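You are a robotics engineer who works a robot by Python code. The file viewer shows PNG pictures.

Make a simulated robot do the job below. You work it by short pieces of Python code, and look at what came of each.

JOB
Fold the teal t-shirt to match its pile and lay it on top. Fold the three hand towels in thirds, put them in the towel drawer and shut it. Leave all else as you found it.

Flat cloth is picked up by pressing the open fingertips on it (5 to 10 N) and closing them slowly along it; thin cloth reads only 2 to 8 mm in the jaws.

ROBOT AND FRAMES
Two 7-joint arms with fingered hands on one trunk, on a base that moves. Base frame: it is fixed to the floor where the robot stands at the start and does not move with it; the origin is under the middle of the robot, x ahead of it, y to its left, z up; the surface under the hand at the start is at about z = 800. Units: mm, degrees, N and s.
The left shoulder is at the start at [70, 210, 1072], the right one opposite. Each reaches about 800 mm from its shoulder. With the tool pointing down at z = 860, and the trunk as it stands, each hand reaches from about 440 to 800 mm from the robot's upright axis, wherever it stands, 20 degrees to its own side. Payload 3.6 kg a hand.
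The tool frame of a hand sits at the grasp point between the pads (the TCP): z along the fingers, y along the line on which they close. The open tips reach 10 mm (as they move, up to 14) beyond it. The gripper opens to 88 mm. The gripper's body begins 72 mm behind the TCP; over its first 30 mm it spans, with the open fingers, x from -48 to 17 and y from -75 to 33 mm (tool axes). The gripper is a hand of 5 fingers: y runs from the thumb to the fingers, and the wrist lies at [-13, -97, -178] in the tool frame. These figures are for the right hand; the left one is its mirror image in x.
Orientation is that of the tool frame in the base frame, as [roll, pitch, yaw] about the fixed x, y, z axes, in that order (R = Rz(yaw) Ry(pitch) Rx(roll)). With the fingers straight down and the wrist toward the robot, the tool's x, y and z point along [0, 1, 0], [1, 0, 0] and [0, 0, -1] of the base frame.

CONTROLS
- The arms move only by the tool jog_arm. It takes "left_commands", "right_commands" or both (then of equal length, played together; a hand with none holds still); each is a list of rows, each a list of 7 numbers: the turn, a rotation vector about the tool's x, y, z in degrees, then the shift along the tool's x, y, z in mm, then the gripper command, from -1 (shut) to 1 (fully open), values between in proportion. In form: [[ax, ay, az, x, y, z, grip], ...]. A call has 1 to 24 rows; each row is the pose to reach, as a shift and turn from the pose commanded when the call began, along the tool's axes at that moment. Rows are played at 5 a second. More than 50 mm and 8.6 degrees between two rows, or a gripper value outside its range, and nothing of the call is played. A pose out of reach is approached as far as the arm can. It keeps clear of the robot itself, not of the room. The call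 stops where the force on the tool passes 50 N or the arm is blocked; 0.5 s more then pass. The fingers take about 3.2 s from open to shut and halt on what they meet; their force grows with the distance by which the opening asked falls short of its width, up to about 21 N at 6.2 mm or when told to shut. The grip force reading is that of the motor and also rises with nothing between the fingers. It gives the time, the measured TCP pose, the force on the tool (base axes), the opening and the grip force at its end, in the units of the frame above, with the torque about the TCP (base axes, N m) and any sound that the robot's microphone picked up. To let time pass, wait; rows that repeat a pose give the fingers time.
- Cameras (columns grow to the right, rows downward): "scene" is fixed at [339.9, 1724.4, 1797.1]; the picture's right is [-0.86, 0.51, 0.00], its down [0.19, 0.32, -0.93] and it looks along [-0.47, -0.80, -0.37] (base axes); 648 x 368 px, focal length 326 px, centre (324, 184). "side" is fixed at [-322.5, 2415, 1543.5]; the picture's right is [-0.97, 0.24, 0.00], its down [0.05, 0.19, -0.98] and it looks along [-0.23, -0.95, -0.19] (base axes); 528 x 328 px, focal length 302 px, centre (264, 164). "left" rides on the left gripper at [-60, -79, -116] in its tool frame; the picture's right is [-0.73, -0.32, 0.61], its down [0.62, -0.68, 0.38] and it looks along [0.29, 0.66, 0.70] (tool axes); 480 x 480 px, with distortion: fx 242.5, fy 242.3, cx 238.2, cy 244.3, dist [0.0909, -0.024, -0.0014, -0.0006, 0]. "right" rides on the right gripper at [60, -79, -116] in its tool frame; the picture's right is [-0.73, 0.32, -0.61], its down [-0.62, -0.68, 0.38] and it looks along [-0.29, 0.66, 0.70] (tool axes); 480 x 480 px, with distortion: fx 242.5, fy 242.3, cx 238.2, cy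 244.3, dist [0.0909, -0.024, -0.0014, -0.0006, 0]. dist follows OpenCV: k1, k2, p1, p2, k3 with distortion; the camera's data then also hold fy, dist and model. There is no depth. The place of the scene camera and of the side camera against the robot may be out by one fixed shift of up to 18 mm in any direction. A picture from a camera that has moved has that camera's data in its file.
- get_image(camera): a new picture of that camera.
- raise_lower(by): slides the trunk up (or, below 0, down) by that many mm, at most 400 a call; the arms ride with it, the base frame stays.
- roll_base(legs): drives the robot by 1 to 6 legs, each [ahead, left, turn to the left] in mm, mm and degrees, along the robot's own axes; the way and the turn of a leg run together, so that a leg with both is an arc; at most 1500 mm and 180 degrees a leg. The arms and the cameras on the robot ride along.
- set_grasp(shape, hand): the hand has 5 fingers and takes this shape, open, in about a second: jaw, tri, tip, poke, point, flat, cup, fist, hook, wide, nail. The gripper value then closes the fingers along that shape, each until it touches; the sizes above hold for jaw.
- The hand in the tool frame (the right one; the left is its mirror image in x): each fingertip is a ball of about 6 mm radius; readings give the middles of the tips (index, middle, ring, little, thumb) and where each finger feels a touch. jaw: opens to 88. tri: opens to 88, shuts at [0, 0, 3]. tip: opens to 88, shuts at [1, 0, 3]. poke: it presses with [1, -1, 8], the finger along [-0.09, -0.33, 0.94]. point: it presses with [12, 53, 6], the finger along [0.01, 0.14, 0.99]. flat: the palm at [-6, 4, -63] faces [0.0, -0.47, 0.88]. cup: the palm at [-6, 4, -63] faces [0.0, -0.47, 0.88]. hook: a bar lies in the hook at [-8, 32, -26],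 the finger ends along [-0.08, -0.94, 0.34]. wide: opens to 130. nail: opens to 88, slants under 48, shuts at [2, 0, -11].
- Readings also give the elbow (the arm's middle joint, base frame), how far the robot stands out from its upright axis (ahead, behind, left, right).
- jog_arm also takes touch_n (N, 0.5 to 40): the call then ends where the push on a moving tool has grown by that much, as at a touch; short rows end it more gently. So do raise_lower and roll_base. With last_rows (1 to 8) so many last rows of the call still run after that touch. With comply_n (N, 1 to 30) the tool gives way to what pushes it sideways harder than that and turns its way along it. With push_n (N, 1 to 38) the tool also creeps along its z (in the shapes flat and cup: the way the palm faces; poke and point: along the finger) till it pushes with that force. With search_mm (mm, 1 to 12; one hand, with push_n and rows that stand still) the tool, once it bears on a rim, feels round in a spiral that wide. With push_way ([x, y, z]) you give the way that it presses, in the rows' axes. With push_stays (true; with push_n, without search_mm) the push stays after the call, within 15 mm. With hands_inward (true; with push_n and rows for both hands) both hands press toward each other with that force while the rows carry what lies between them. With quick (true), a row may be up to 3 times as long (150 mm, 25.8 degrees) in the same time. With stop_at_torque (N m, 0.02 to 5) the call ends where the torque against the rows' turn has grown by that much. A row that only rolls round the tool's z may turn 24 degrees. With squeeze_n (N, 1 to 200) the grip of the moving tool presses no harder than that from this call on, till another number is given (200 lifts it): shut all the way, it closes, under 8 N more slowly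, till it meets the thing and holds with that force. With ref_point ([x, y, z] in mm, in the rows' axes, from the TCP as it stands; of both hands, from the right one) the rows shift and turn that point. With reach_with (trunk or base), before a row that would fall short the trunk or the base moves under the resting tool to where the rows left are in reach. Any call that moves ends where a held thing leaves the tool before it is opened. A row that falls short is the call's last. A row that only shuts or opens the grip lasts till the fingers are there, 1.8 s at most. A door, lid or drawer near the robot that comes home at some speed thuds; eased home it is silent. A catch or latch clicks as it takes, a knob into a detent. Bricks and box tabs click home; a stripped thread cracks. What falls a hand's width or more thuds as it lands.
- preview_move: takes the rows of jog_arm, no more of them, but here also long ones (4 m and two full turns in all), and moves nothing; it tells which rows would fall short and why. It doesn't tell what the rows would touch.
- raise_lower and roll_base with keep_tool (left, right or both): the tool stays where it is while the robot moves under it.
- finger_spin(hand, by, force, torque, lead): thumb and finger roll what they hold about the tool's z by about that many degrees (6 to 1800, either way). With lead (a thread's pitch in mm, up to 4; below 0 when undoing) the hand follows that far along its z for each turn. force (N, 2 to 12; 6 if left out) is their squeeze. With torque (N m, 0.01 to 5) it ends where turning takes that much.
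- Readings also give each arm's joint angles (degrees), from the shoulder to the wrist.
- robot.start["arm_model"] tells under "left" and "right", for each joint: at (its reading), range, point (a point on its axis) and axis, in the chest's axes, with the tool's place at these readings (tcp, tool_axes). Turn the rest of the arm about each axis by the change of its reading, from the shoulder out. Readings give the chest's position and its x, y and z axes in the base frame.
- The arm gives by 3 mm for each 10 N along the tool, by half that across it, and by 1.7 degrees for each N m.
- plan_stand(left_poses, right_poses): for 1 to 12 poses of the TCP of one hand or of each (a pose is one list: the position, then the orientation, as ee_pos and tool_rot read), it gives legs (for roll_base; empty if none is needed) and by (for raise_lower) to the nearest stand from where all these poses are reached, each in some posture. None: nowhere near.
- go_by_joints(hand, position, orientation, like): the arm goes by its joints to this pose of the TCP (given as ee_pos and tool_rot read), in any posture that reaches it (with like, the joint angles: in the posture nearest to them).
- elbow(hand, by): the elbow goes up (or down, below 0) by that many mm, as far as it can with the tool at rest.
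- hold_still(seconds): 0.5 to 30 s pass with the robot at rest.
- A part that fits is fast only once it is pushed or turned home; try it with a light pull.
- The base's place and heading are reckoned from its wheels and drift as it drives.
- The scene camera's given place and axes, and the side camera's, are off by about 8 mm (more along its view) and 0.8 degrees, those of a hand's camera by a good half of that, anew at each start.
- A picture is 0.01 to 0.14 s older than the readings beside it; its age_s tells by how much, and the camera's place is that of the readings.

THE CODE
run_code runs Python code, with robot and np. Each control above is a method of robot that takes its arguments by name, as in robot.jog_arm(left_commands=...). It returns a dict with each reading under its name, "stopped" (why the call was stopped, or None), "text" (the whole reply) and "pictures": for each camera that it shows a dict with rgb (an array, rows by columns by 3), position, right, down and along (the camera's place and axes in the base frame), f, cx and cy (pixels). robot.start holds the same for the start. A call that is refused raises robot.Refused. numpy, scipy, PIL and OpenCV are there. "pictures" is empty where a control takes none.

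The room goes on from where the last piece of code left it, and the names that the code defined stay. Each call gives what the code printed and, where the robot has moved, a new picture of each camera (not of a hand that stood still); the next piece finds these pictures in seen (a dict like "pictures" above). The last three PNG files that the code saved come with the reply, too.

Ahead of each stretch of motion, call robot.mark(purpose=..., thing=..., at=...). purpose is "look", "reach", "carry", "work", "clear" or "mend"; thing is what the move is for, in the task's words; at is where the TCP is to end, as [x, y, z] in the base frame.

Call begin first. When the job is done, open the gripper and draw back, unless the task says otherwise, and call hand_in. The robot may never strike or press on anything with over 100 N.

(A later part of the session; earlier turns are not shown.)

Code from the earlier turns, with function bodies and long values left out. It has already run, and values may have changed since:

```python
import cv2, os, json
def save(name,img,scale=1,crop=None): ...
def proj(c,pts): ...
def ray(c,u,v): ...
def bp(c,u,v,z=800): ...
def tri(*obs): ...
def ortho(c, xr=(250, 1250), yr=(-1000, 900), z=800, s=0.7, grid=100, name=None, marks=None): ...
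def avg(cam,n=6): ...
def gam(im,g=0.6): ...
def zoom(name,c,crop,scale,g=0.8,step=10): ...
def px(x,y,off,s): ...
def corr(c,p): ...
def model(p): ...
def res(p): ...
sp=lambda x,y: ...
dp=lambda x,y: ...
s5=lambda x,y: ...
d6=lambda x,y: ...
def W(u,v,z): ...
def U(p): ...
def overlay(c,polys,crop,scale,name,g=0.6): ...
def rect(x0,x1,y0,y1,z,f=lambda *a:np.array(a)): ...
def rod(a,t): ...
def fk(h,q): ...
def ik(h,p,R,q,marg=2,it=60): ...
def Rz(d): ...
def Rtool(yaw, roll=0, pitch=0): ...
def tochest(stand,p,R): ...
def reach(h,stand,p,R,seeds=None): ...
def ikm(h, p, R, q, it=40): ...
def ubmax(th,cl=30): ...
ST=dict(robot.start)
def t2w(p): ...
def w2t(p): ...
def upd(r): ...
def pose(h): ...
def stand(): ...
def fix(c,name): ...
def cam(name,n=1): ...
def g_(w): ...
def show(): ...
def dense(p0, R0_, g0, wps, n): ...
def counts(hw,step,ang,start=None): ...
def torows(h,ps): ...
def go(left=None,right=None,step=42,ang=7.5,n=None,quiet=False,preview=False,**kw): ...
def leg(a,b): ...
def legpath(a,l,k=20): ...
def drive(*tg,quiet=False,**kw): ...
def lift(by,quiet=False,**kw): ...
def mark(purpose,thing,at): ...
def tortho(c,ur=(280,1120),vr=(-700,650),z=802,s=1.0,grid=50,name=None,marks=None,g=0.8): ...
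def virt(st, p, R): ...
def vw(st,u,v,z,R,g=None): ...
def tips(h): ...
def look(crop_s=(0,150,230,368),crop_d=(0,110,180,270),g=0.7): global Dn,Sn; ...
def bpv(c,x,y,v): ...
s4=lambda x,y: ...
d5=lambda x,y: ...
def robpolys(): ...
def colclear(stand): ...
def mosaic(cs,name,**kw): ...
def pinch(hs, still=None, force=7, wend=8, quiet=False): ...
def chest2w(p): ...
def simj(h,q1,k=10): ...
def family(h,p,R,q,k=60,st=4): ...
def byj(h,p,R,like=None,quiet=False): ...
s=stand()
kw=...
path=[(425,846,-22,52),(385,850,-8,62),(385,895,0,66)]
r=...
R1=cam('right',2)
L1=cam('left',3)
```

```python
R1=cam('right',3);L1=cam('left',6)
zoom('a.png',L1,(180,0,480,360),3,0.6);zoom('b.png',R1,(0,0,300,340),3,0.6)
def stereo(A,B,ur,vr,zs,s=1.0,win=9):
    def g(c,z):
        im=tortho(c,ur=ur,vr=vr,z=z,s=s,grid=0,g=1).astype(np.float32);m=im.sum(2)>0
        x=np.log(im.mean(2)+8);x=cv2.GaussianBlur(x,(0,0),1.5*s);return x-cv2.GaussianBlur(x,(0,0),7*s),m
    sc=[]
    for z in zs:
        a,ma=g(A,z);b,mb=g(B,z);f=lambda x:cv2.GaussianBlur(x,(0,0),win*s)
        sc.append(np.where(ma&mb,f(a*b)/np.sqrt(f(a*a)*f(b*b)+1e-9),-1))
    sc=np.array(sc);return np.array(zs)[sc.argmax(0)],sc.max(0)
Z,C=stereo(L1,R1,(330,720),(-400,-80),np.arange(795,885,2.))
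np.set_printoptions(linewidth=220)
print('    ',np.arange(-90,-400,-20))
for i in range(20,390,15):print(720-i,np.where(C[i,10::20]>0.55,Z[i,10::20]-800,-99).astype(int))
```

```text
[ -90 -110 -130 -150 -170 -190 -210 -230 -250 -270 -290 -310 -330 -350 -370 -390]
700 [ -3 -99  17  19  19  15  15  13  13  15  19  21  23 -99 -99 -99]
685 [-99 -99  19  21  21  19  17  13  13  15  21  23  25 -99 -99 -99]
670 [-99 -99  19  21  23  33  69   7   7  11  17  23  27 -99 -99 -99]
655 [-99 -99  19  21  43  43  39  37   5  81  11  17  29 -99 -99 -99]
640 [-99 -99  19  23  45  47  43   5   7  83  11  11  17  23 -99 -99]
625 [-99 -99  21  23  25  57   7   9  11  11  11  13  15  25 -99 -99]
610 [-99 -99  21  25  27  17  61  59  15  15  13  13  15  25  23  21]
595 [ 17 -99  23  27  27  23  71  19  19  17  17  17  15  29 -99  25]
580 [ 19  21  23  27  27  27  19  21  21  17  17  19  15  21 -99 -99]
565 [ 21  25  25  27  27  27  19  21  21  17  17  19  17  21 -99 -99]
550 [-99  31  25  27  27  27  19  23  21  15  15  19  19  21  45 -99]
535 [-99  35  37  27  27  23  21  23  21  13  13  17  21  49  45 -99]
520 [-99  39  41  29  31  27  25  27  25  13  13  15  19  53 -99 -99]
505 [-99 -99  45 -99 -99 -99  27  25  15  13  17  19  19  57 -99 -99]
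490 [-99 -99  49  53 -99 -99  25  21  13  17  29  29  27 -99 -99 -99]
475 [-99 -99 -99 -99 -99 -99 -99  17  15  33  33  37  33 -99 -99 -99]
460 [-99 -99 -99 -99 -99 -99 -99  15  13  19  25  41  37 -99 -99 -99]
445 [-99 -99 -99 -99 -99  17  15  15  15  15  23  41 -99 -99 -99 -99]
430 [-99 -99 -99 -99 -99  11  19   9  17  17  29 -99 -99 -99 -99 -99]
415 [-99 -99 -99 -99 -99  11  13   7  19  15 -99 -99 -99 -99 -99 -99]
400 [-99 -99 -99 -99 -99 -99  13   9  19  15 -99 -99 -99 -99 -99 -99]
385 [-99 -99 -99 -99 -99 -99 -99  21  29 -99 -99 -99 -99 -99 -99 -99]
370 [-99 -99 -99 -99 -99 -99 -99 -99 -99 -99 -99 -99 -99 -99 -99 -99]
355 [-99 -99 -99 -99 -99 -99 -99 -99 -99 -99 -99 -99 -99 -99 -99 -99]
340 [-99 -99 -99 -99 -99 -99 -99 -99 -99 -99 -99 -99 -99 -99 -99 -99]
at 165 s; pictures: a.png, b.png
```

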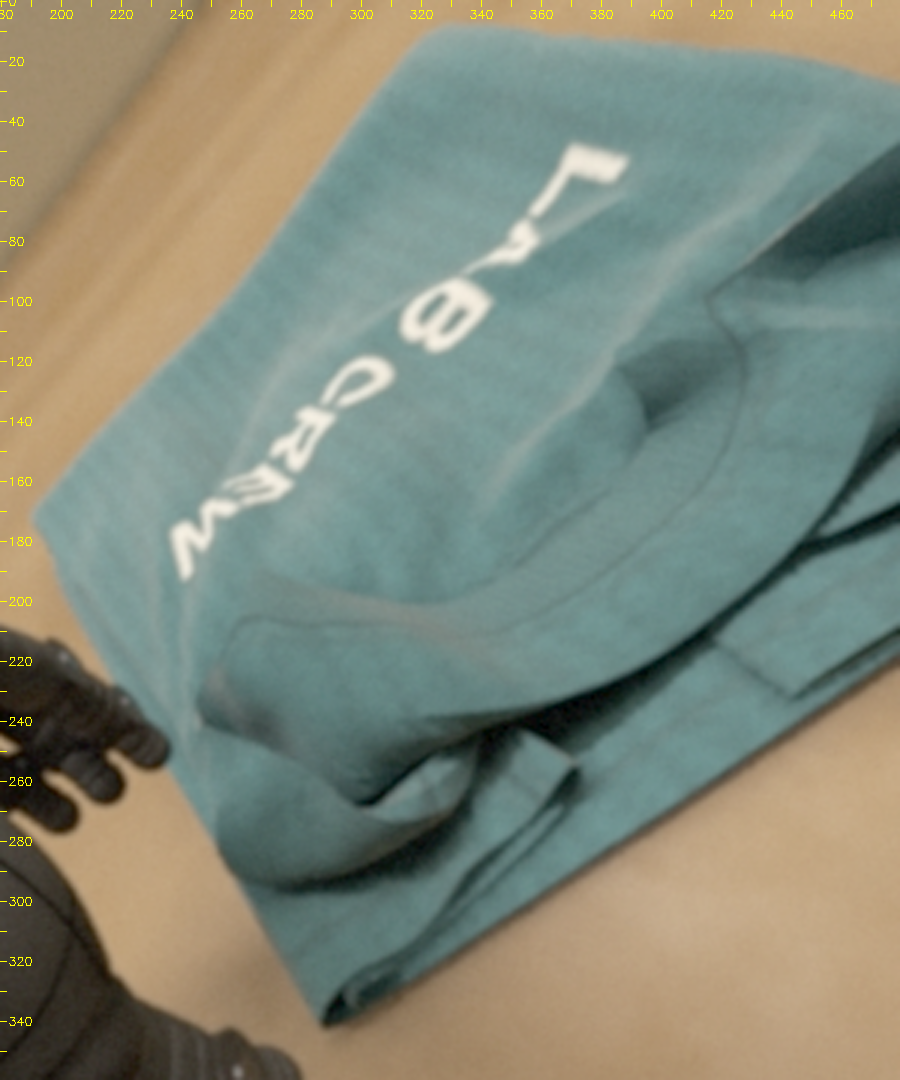

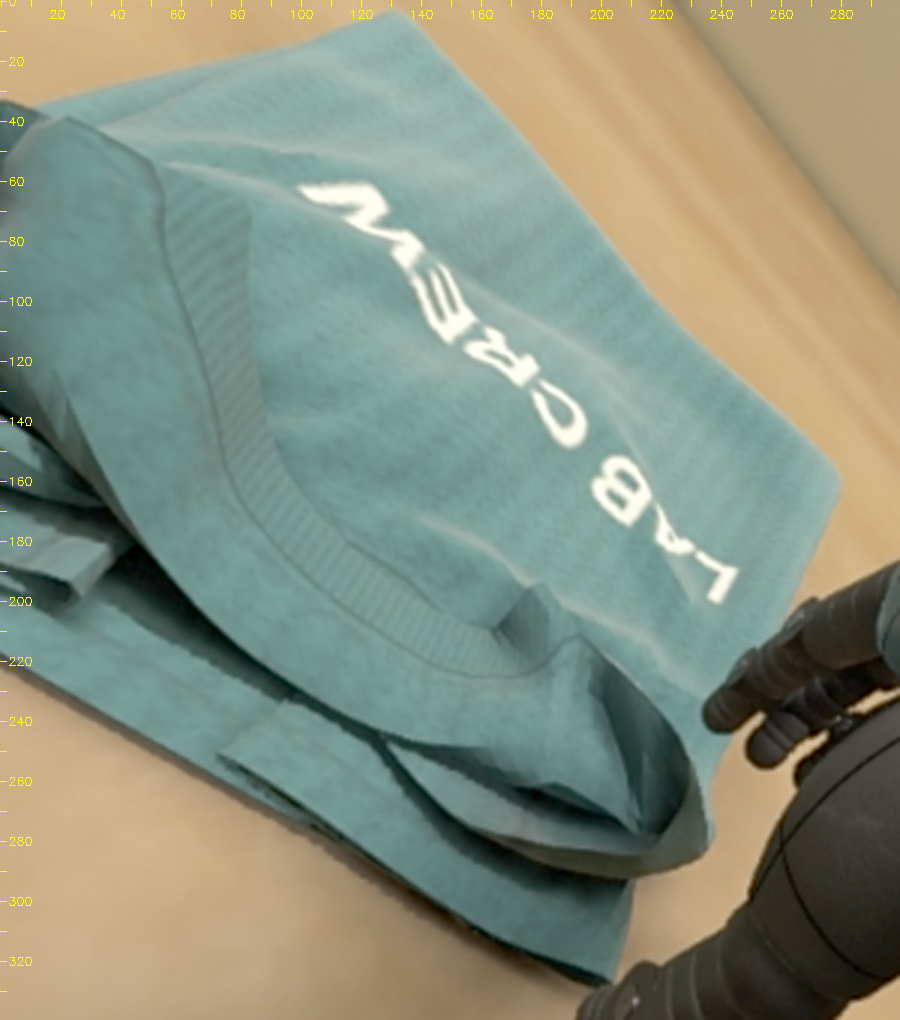

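```python
for n,a,b in[('L junction',(260,206),(50,53)),('L point',(264,189),(83,70)),('R junction',(415,98),(193,211)),('R point',(386,122),(179,194)),('flap C hem corner',(444,232),(72,252)),('flap A hem corner',(372,256),(25,198))]:
    q,e=tri((L1,*a),(R1,*b));print(n,U(q),round(e[0],1))
def at_tip(h,pt,R,w):
    return pt-R@np.array([9 if h=='left' else -9,w/2+6,3.])
RL=Rtool(-15,0,16);RR=Rtool(15,0,16)
pl=[(530,-146,880),(525,-146,838),(470,-144,836),(410,-140,836),(365,-138,838),(360,-138,890)]
pr=[(505,-312,880),(500,-312,828),(455,-316,830),(405,-322,834),(365,-326,838),(360,-326,890)]
kw=dict(left=[(at_tip('left',W(*q),RL,80),RL,g_(80)) for q in pl],right=[(at_tip('right',W(*q),RR,80),RR,g_(80)) for q in pr],n=[4,2,3,3,2,2])
r=go(**kw,preview=True)
```

```text
L junction [ 458.9 -172.9  869.3] 0.4
L point [ 476.  -183.3  864.1] 0.5
R junction [ 461.2 -304.4  840.8] 0.4
R point [ 467.7 -285.4  837. ] 1.2
flap C hem corner [ 384.5 -255.8  801.5] 0.5
flap A hem corner [ 396.2 -211.7  808.3] 0.7
16 every row is in reach
left fingertips at the last pose, as now bent (base frame): [[367.0, -115.0, 891.0], [370.0, -101.0, 892.0], [373.0, -87.0, 895.0], [379.0, -75.0, 906.0], [294.0, -99.0, 913.0]]
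right fingertips at the last pose, as now bent (base frame): [[387.0, -278.0, 892.0], [392.0, -291.0, 892.0], [398.0, -304.0, 894.0], [404.0, -314.0, 905.0], [318.0, -311.0, 913.0]]
at 165 s; pictures: scene, side
```

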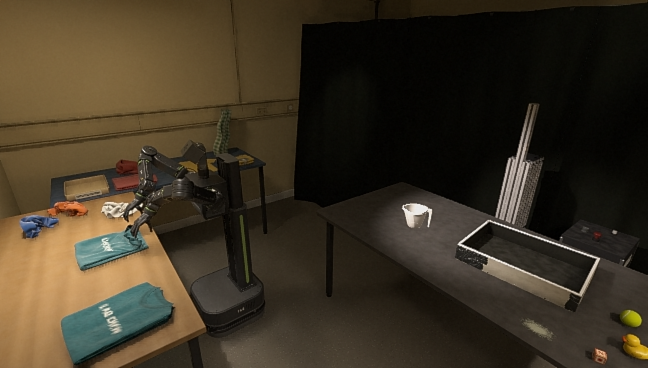

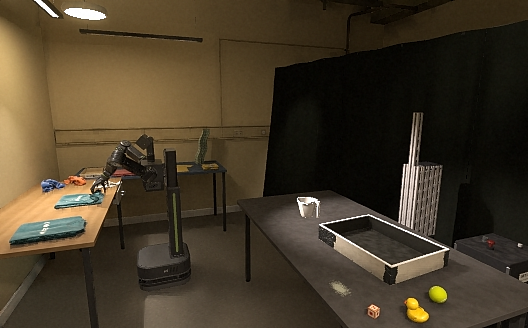

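```python
mark('mend','teal t-shirt',W(330,-320,850))
pl=[(510,-158,895),(505,-158,842),(460,-154,840),(410,-148,838),(365,-144,838),(360,-142,890)]
pr=[(500,-308,880),(496,-308,829),(455,-314,830),(405,-322,833),(365,-328,836),(360,-330,890)]
kw=dict(left=[(at_tip('left',W(*q),RL,80),RL,g_(80)) for q in pl],right=[(at_tip('right',W(*q),RR,80),RR,g_(80)) for q in pr],n=[4,3,3,3,3,2])
r=go(**kw)
look((30,170,200,300),(20,140,160,250))
R1=cam('right',2);L1=cam('left',3)
mosaic([L1,R1],'c.png',ur=(280,750),vr=(-450,-30),z=820,s=1.7)
```

```text
t 169.3 stopped None stand [ -61.  -232.8   -0.3 1017.7]
left [ 315.5 -139.2  905.6] yaw -15 z [-0.27, 0.07, -0.96] F [-0.5 -0.8 -0.5] w 80.6 gf 0.0 q [138, 40, -122, 133, 97, -61, 72]
right [ 316.  -332.5  905.7] yaw 15 z [-0.27, -0.08, -0.96] F [-0.3 -0.2  0.4] w 79.6 gf 0.2 q [137, 39, -121, 132, 97, -62, 72]
at 169 s; pictures: scene, right, left, side, a.png, b.png, c.png
```

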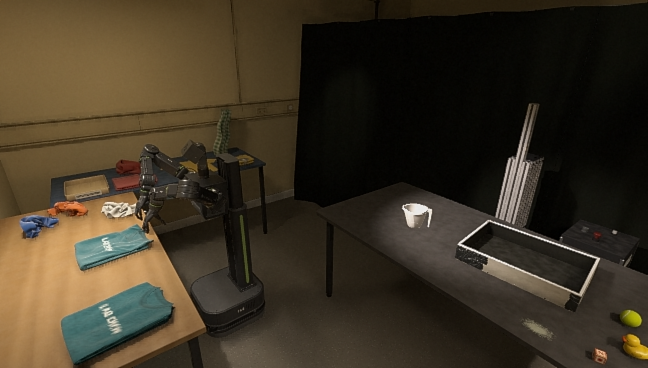

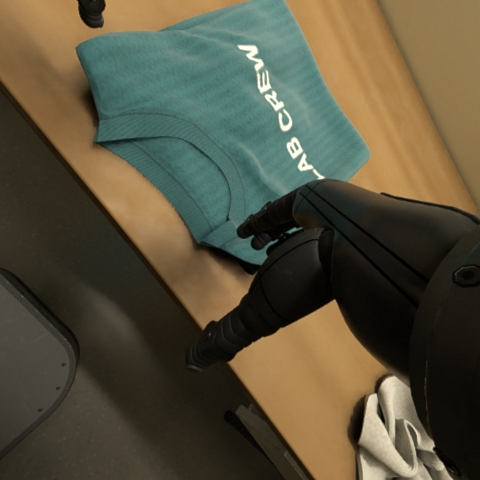

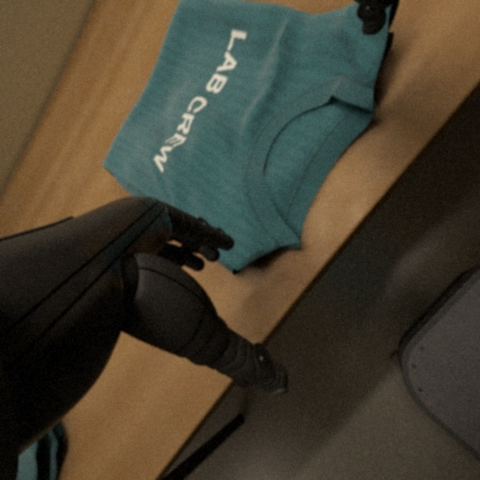

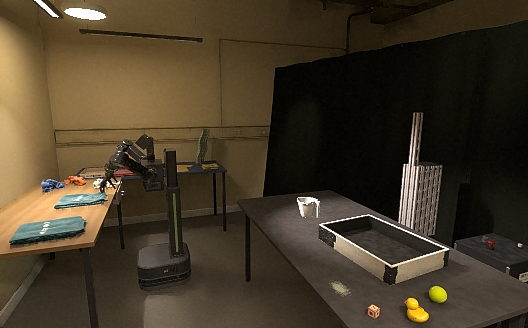

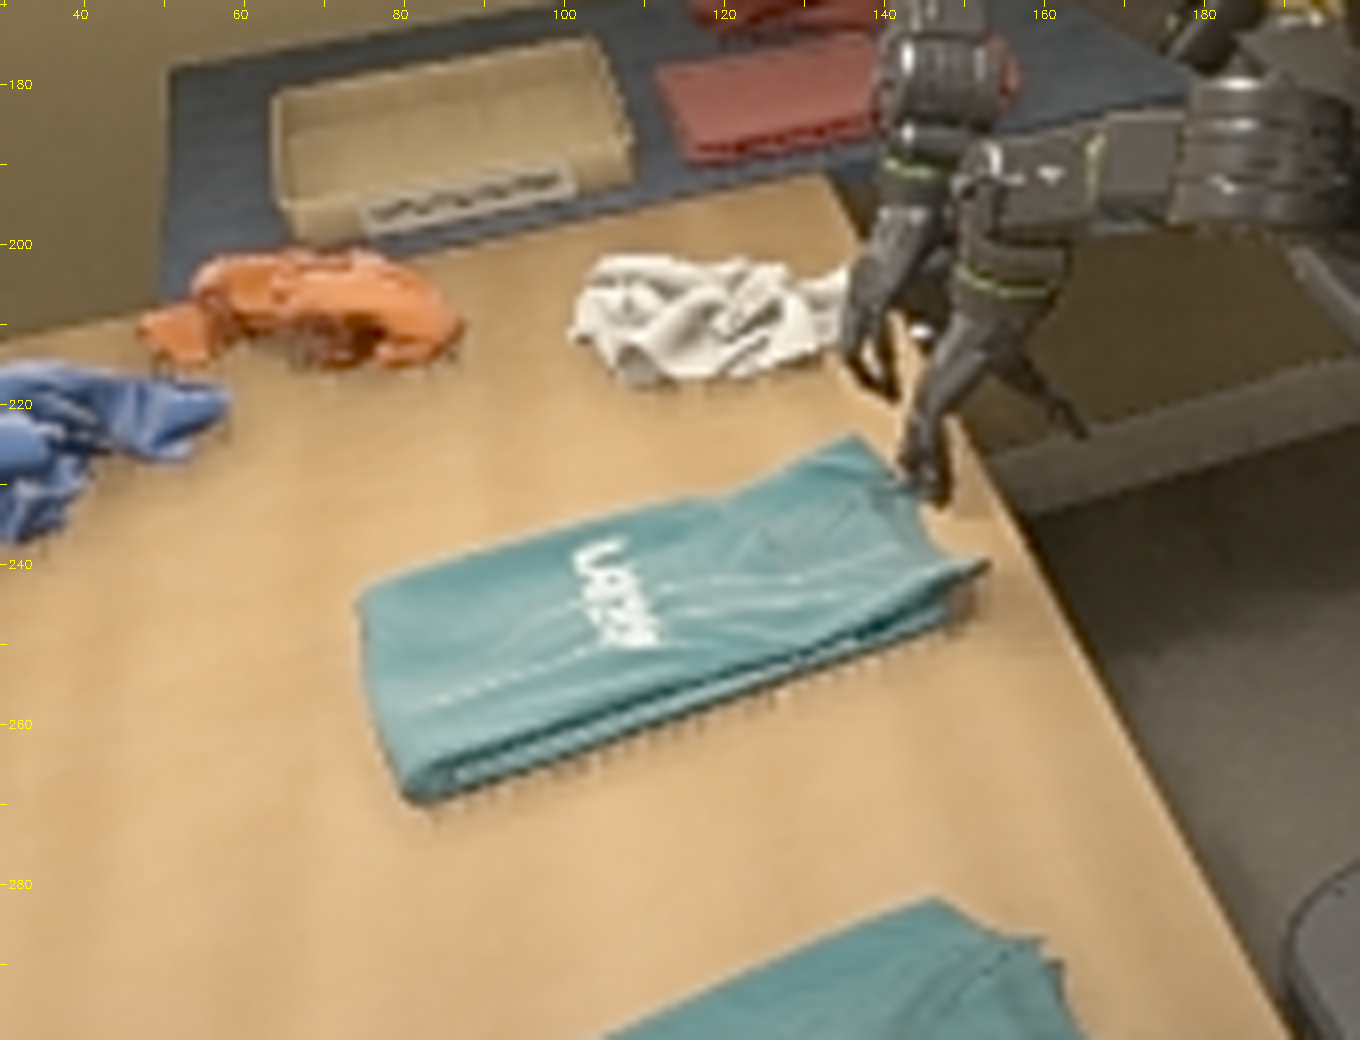

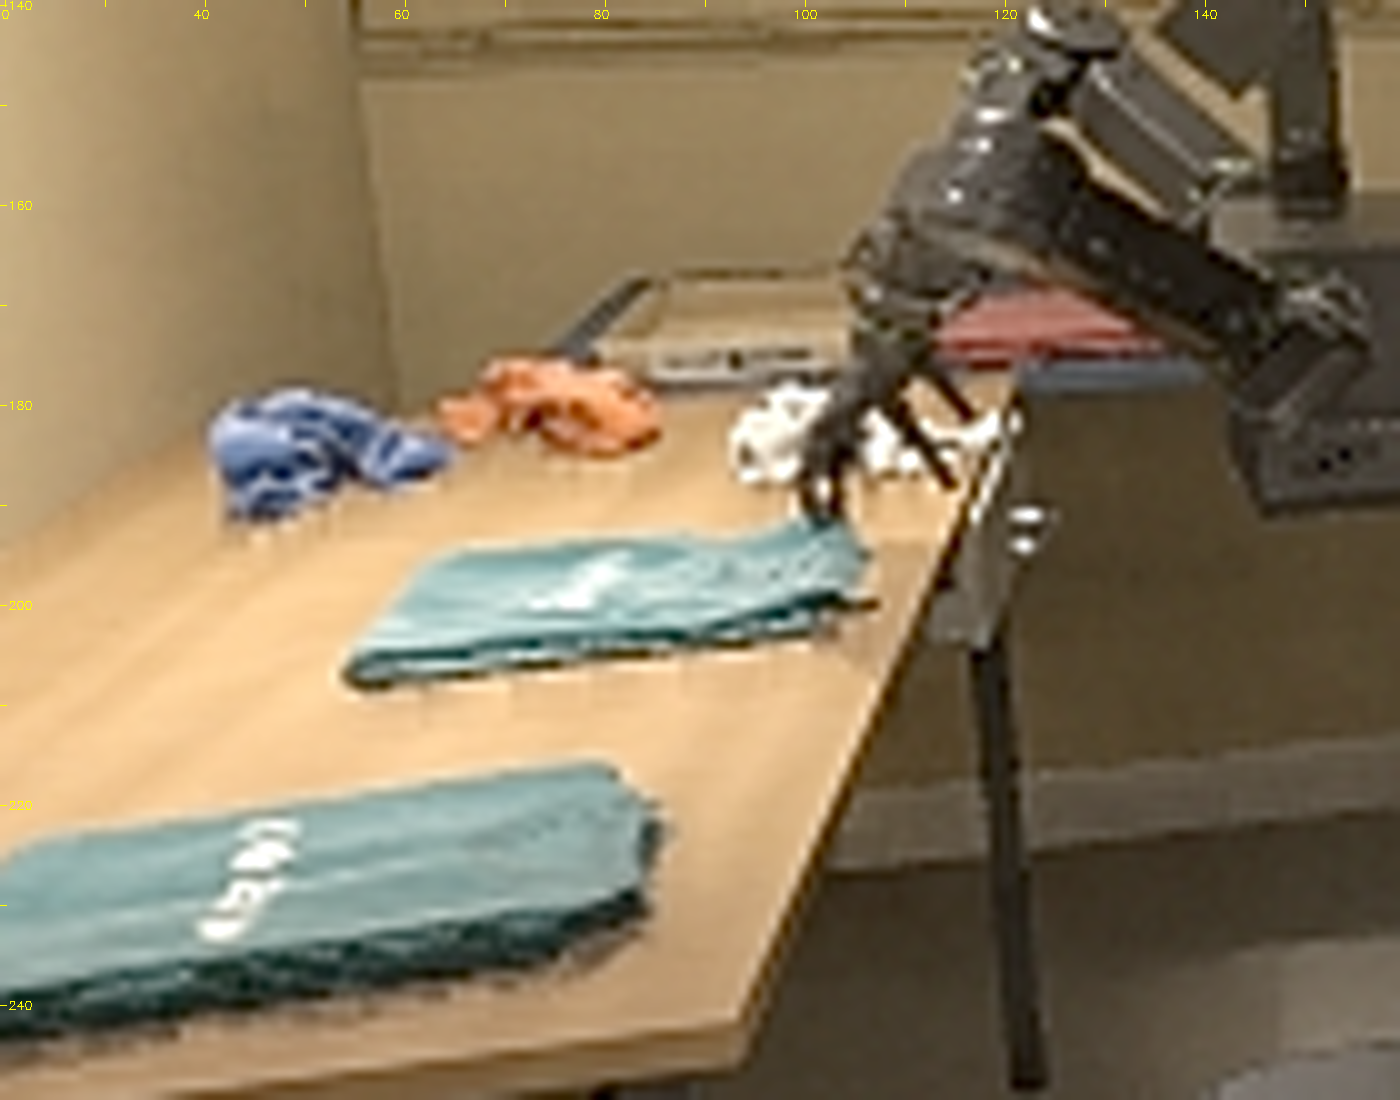

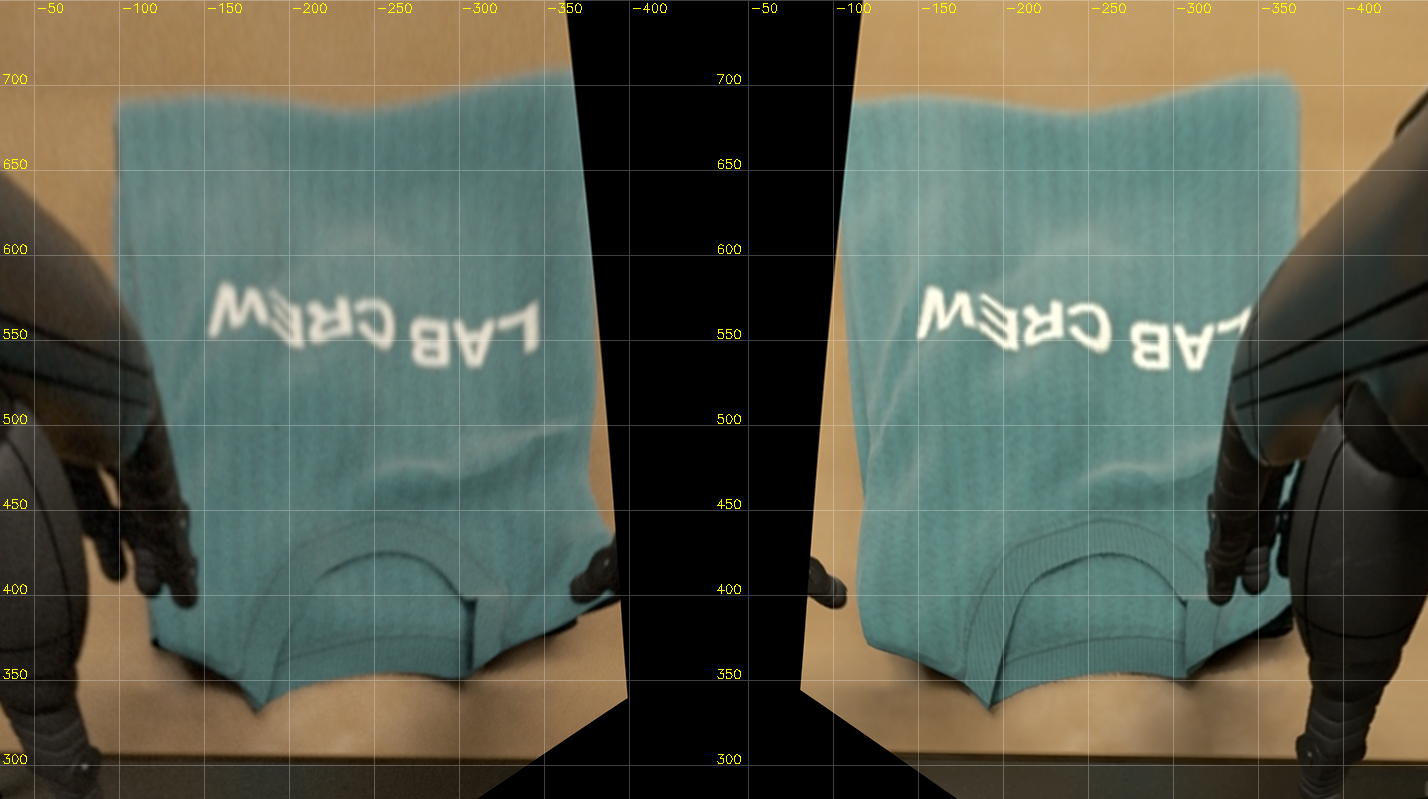

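```python
mark('reach','teal t-shirt',W(430,-346,816))
R0_=Rtool(0)
go(left=[(W(428,-138,880),R0_,g_(70)),(W(431,-138,824),None,None)],right=[(W(428,-346,880),R0_,g_(70)),(W(432,-346,824),None,None)],n=[4,3],quiet=True)
mark('carry','teal t-shirt',W(432,-346,816))
r=pinch(['left','right'],force=8)
print(ST['left_fingertips'],ST['right_fingertips'])
R1=cam('right',2);L1=cam('left',3)
save('a.png',gam(L1['rgb'],0.6),2);save('b.png',gam(R1['rgb'],0.6),2)
```

```text
pressed {'left': ([430.5, -138.0, 818.5], 4.3), 'right': ([431.9, -346.2, 818.7], 3.6)}
t 180.0 stopped None stand [ -61.  -232.8   -0.3 1018.6]
left [ 431.5 -138.6  817. ] yaw -0 z [0.01, 0.0, -1.0] F [ 2.2 -0.4  8.8] w 12.1 gf 20.8 q [117, 34, -126, 123, 57, -62, 100]
right [ 432.2 -345.5  816.9] yaw 0 z [0.01, 0.0, -1.0] F [ 1.7 -0.1  8.7] w 13.5 gf 21.4 q [118, 36, -126, 123, 57, -61, 98]
[[-3.5, 14.3, 4.1], [10.1, 14.3, 2.6], [24.7, 9.7, 1.1], [35.7, 9.6, -9.6], [-2.2, -4.3, 0.4]] [[4.4, 13.1, 3.3], [-9.3, 12.7, 2.7], [-22.9, 10.9, 0.4], [-34.9, 8.9, -9.9], [1.5, -9.9, 1.2]]
at 180 s; pictures: scene, right, left, side, a.png, b.png
```

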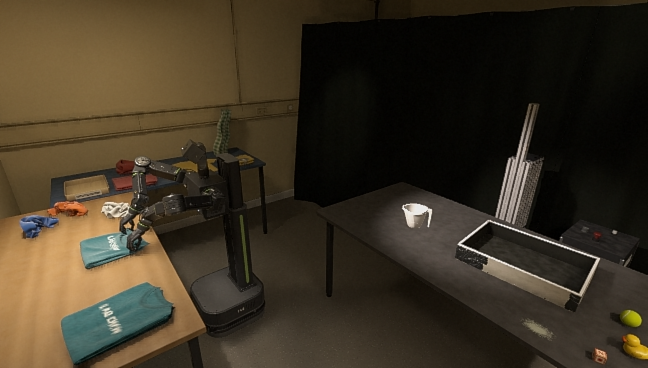

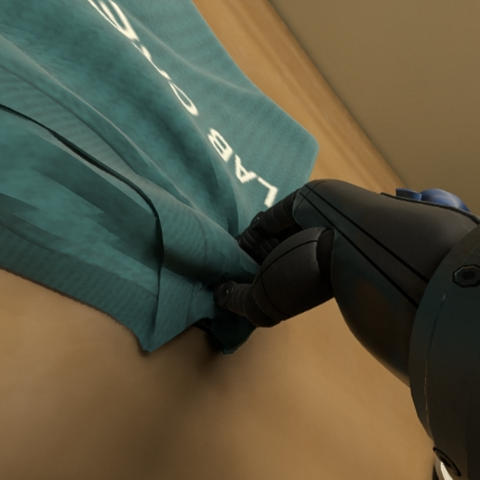

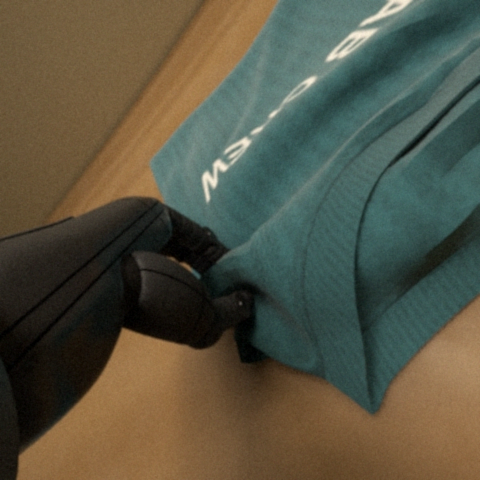

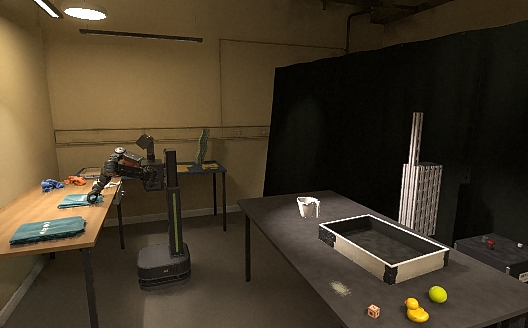

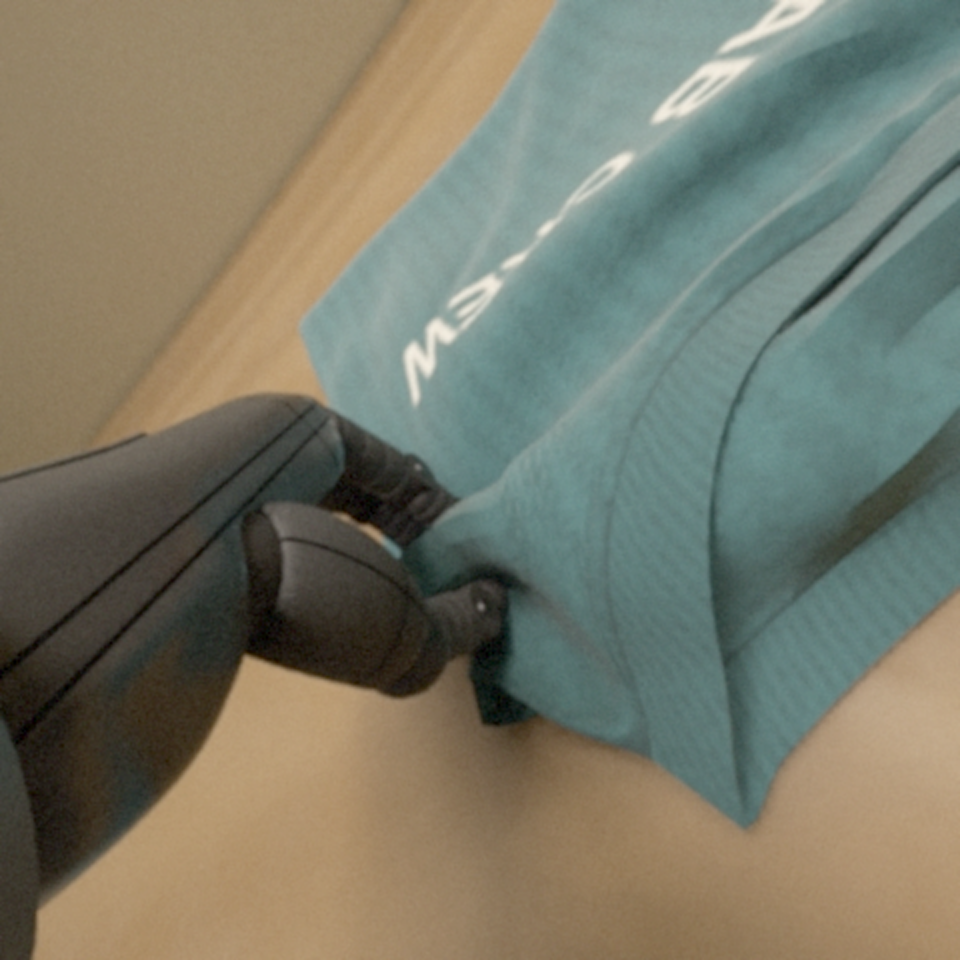

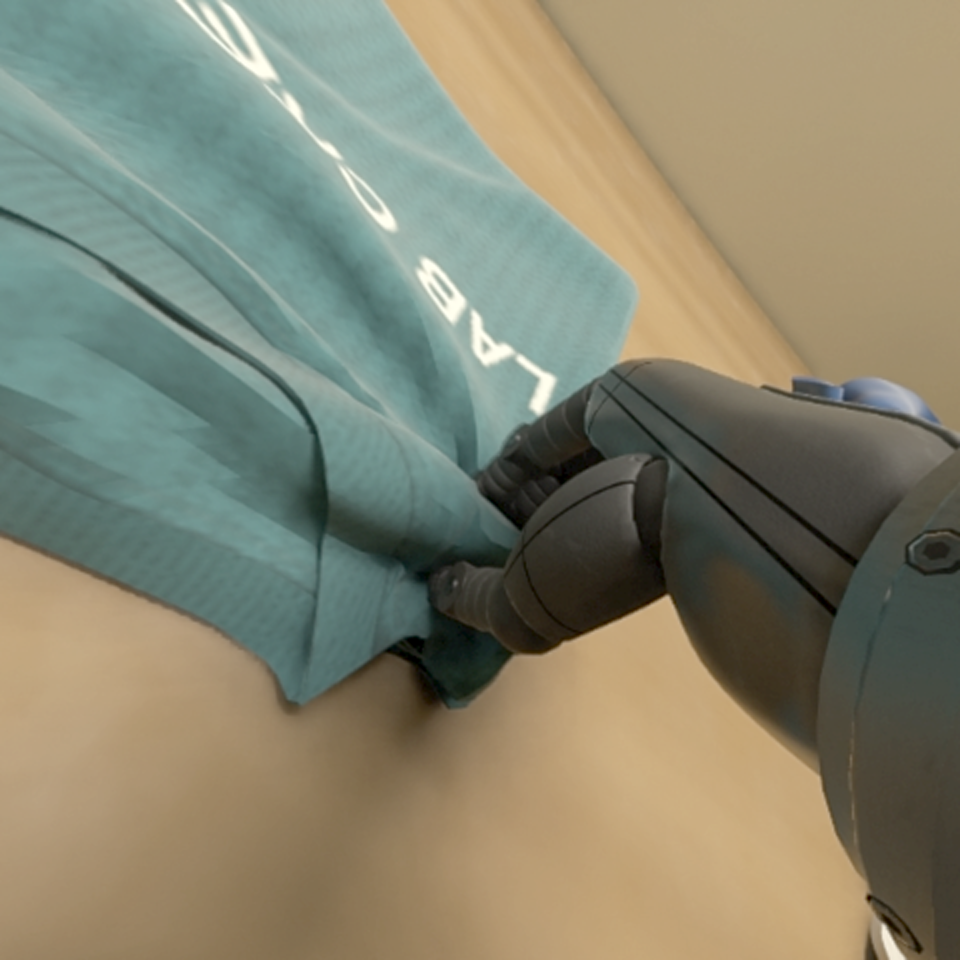

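```python
r=go(left=[(W(433,-138,835),None,None),(W(440,-138,880),None,None)],right=[(W(433,-346,835),None,None),(W(440,-346,880),None,None)],n=[2,3])
look((50,190,180,290),(30,160,140,230))
```

```text
t 181.8 stopped None stand [ -61.  -232.8   -0.3 1017.3]
left [ 439.9 -137.5  875.9] yaw -0 z [0.0, 0.0, -1.0] F [-0.  -1.1 -0.4] w 8.2 gf 20.9 q [124, 35, -122, 121, 69, -63, 91]
right [ 440.  -346.5  876.4] yaw 0 z [-0.0, 0.0, -1.0] F [-0.4  0.1 -0.4] w 12.5 gf 21.0 q [125, 37, -123, 121, 69, -62, 90]
at 183 s; pictures: scene, right, left, side, a.png, b.png
```

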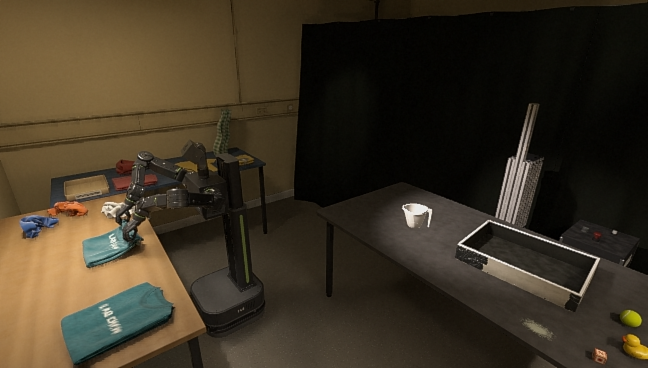

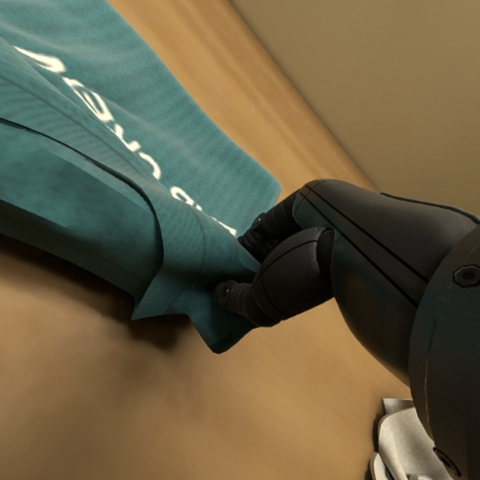

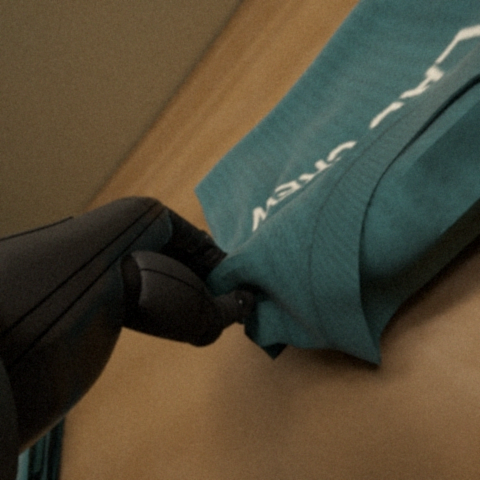

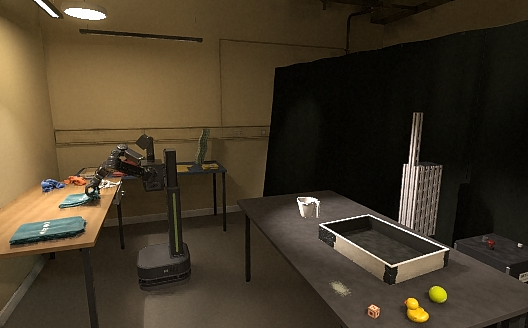

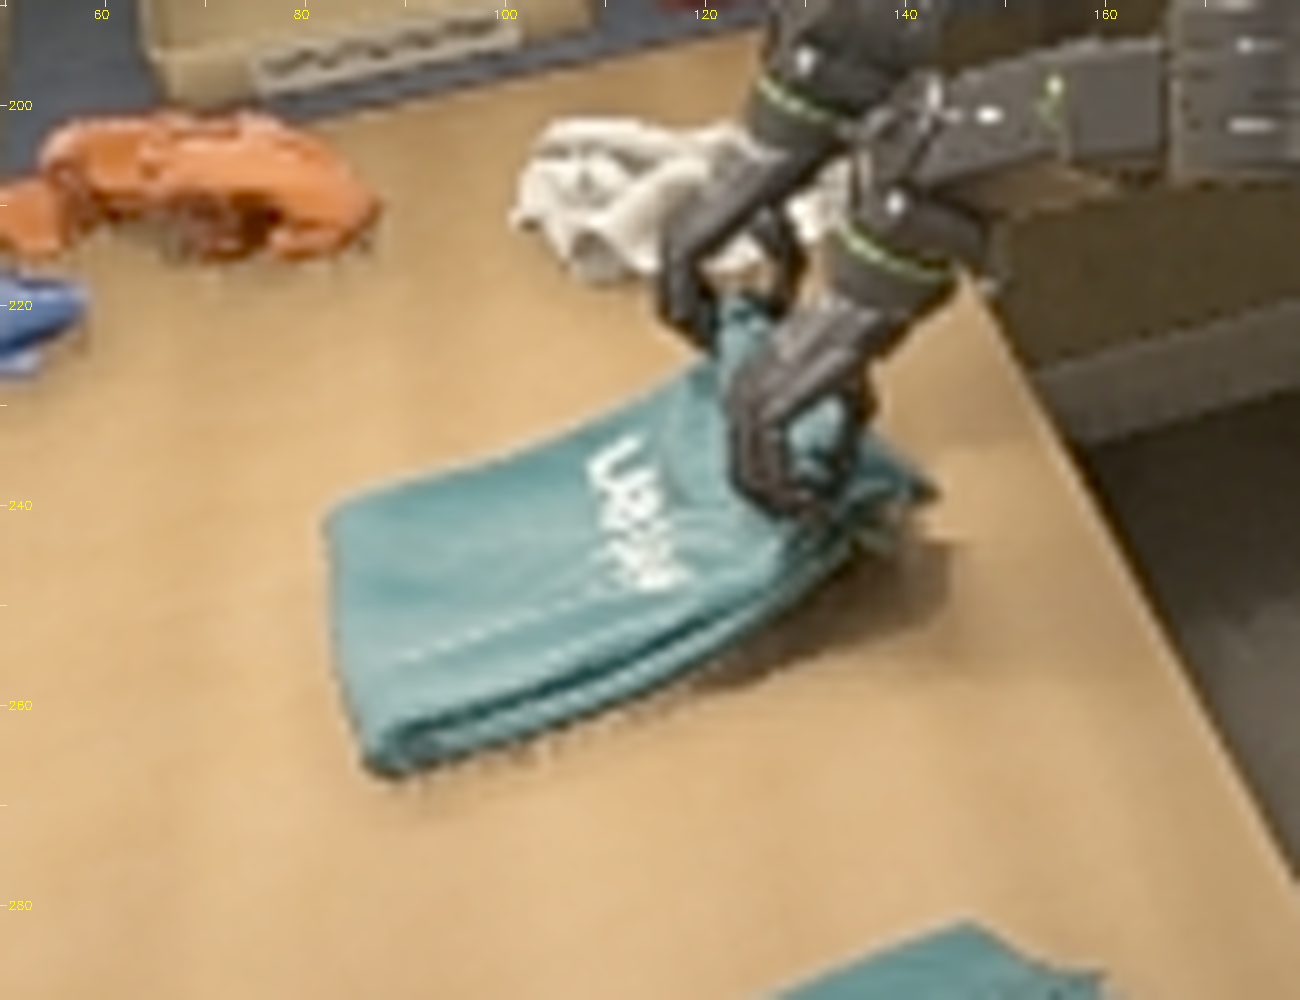

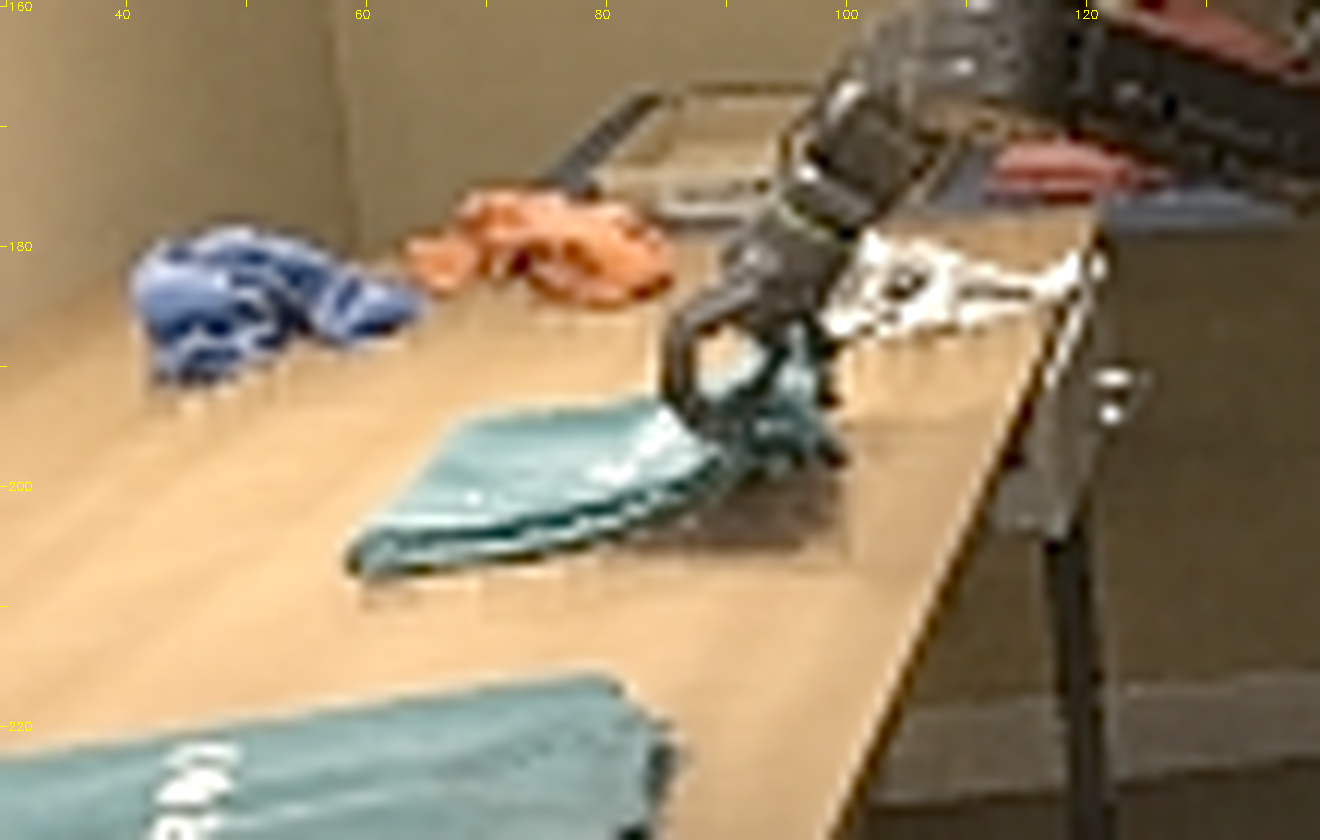

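```python
mark('carry','teal t-shirt',W(735,404,1115))
r=go(left=[(W(520,-138,975),None,None),(W(620,-138,1030),None,None)],right=[(W(520,-346,975),None,None),(W(620,-346,1030),None,None)],n=[4,3],quiet=True)
if not r['stopped']: r=lift(85,quiet=True)
s=stand();hm=(U(pose('left')[0])+U(pose('right')[0]))/2;rel=Rz(-s[2])[:2,:2]@(hm[:2]-s[:2]);print(rel)
tg=np.array([733,404])-Rz(7.5)[:2,:2]@rel;print(tg,colclear((*tg,7.5)))
if not r['stopped']: r=drive((tg[0],tg[1],7.5))
look((20,190,230,368),(0,130,150,270))
```

```text
[681.8  -4.8]
[ 56.4 319.7] (296, 952)
t 190.2 stopped None stand [  55.4  312.5    7.  1103.4]
left [ 717.1  498.6 1114.2] yaw 7 z [-0.0, 0.0, -1.0] F [-0.5 -0.5 -0.7] w 7.5 gf 21.0 q [120, 16, -111, 57, 97, -67, 41]
right [ 743.6  292.5 1115. ] yaw 7 z [-0.0, 0.0, -1.0] F [-0.4  0.4 -0.4] w 12.3 gf 21.0 q [121, 17, -112, 57, 98, -67, 40]
at 190 s; pictures: scene, right, left, side, a.png, b.png
```

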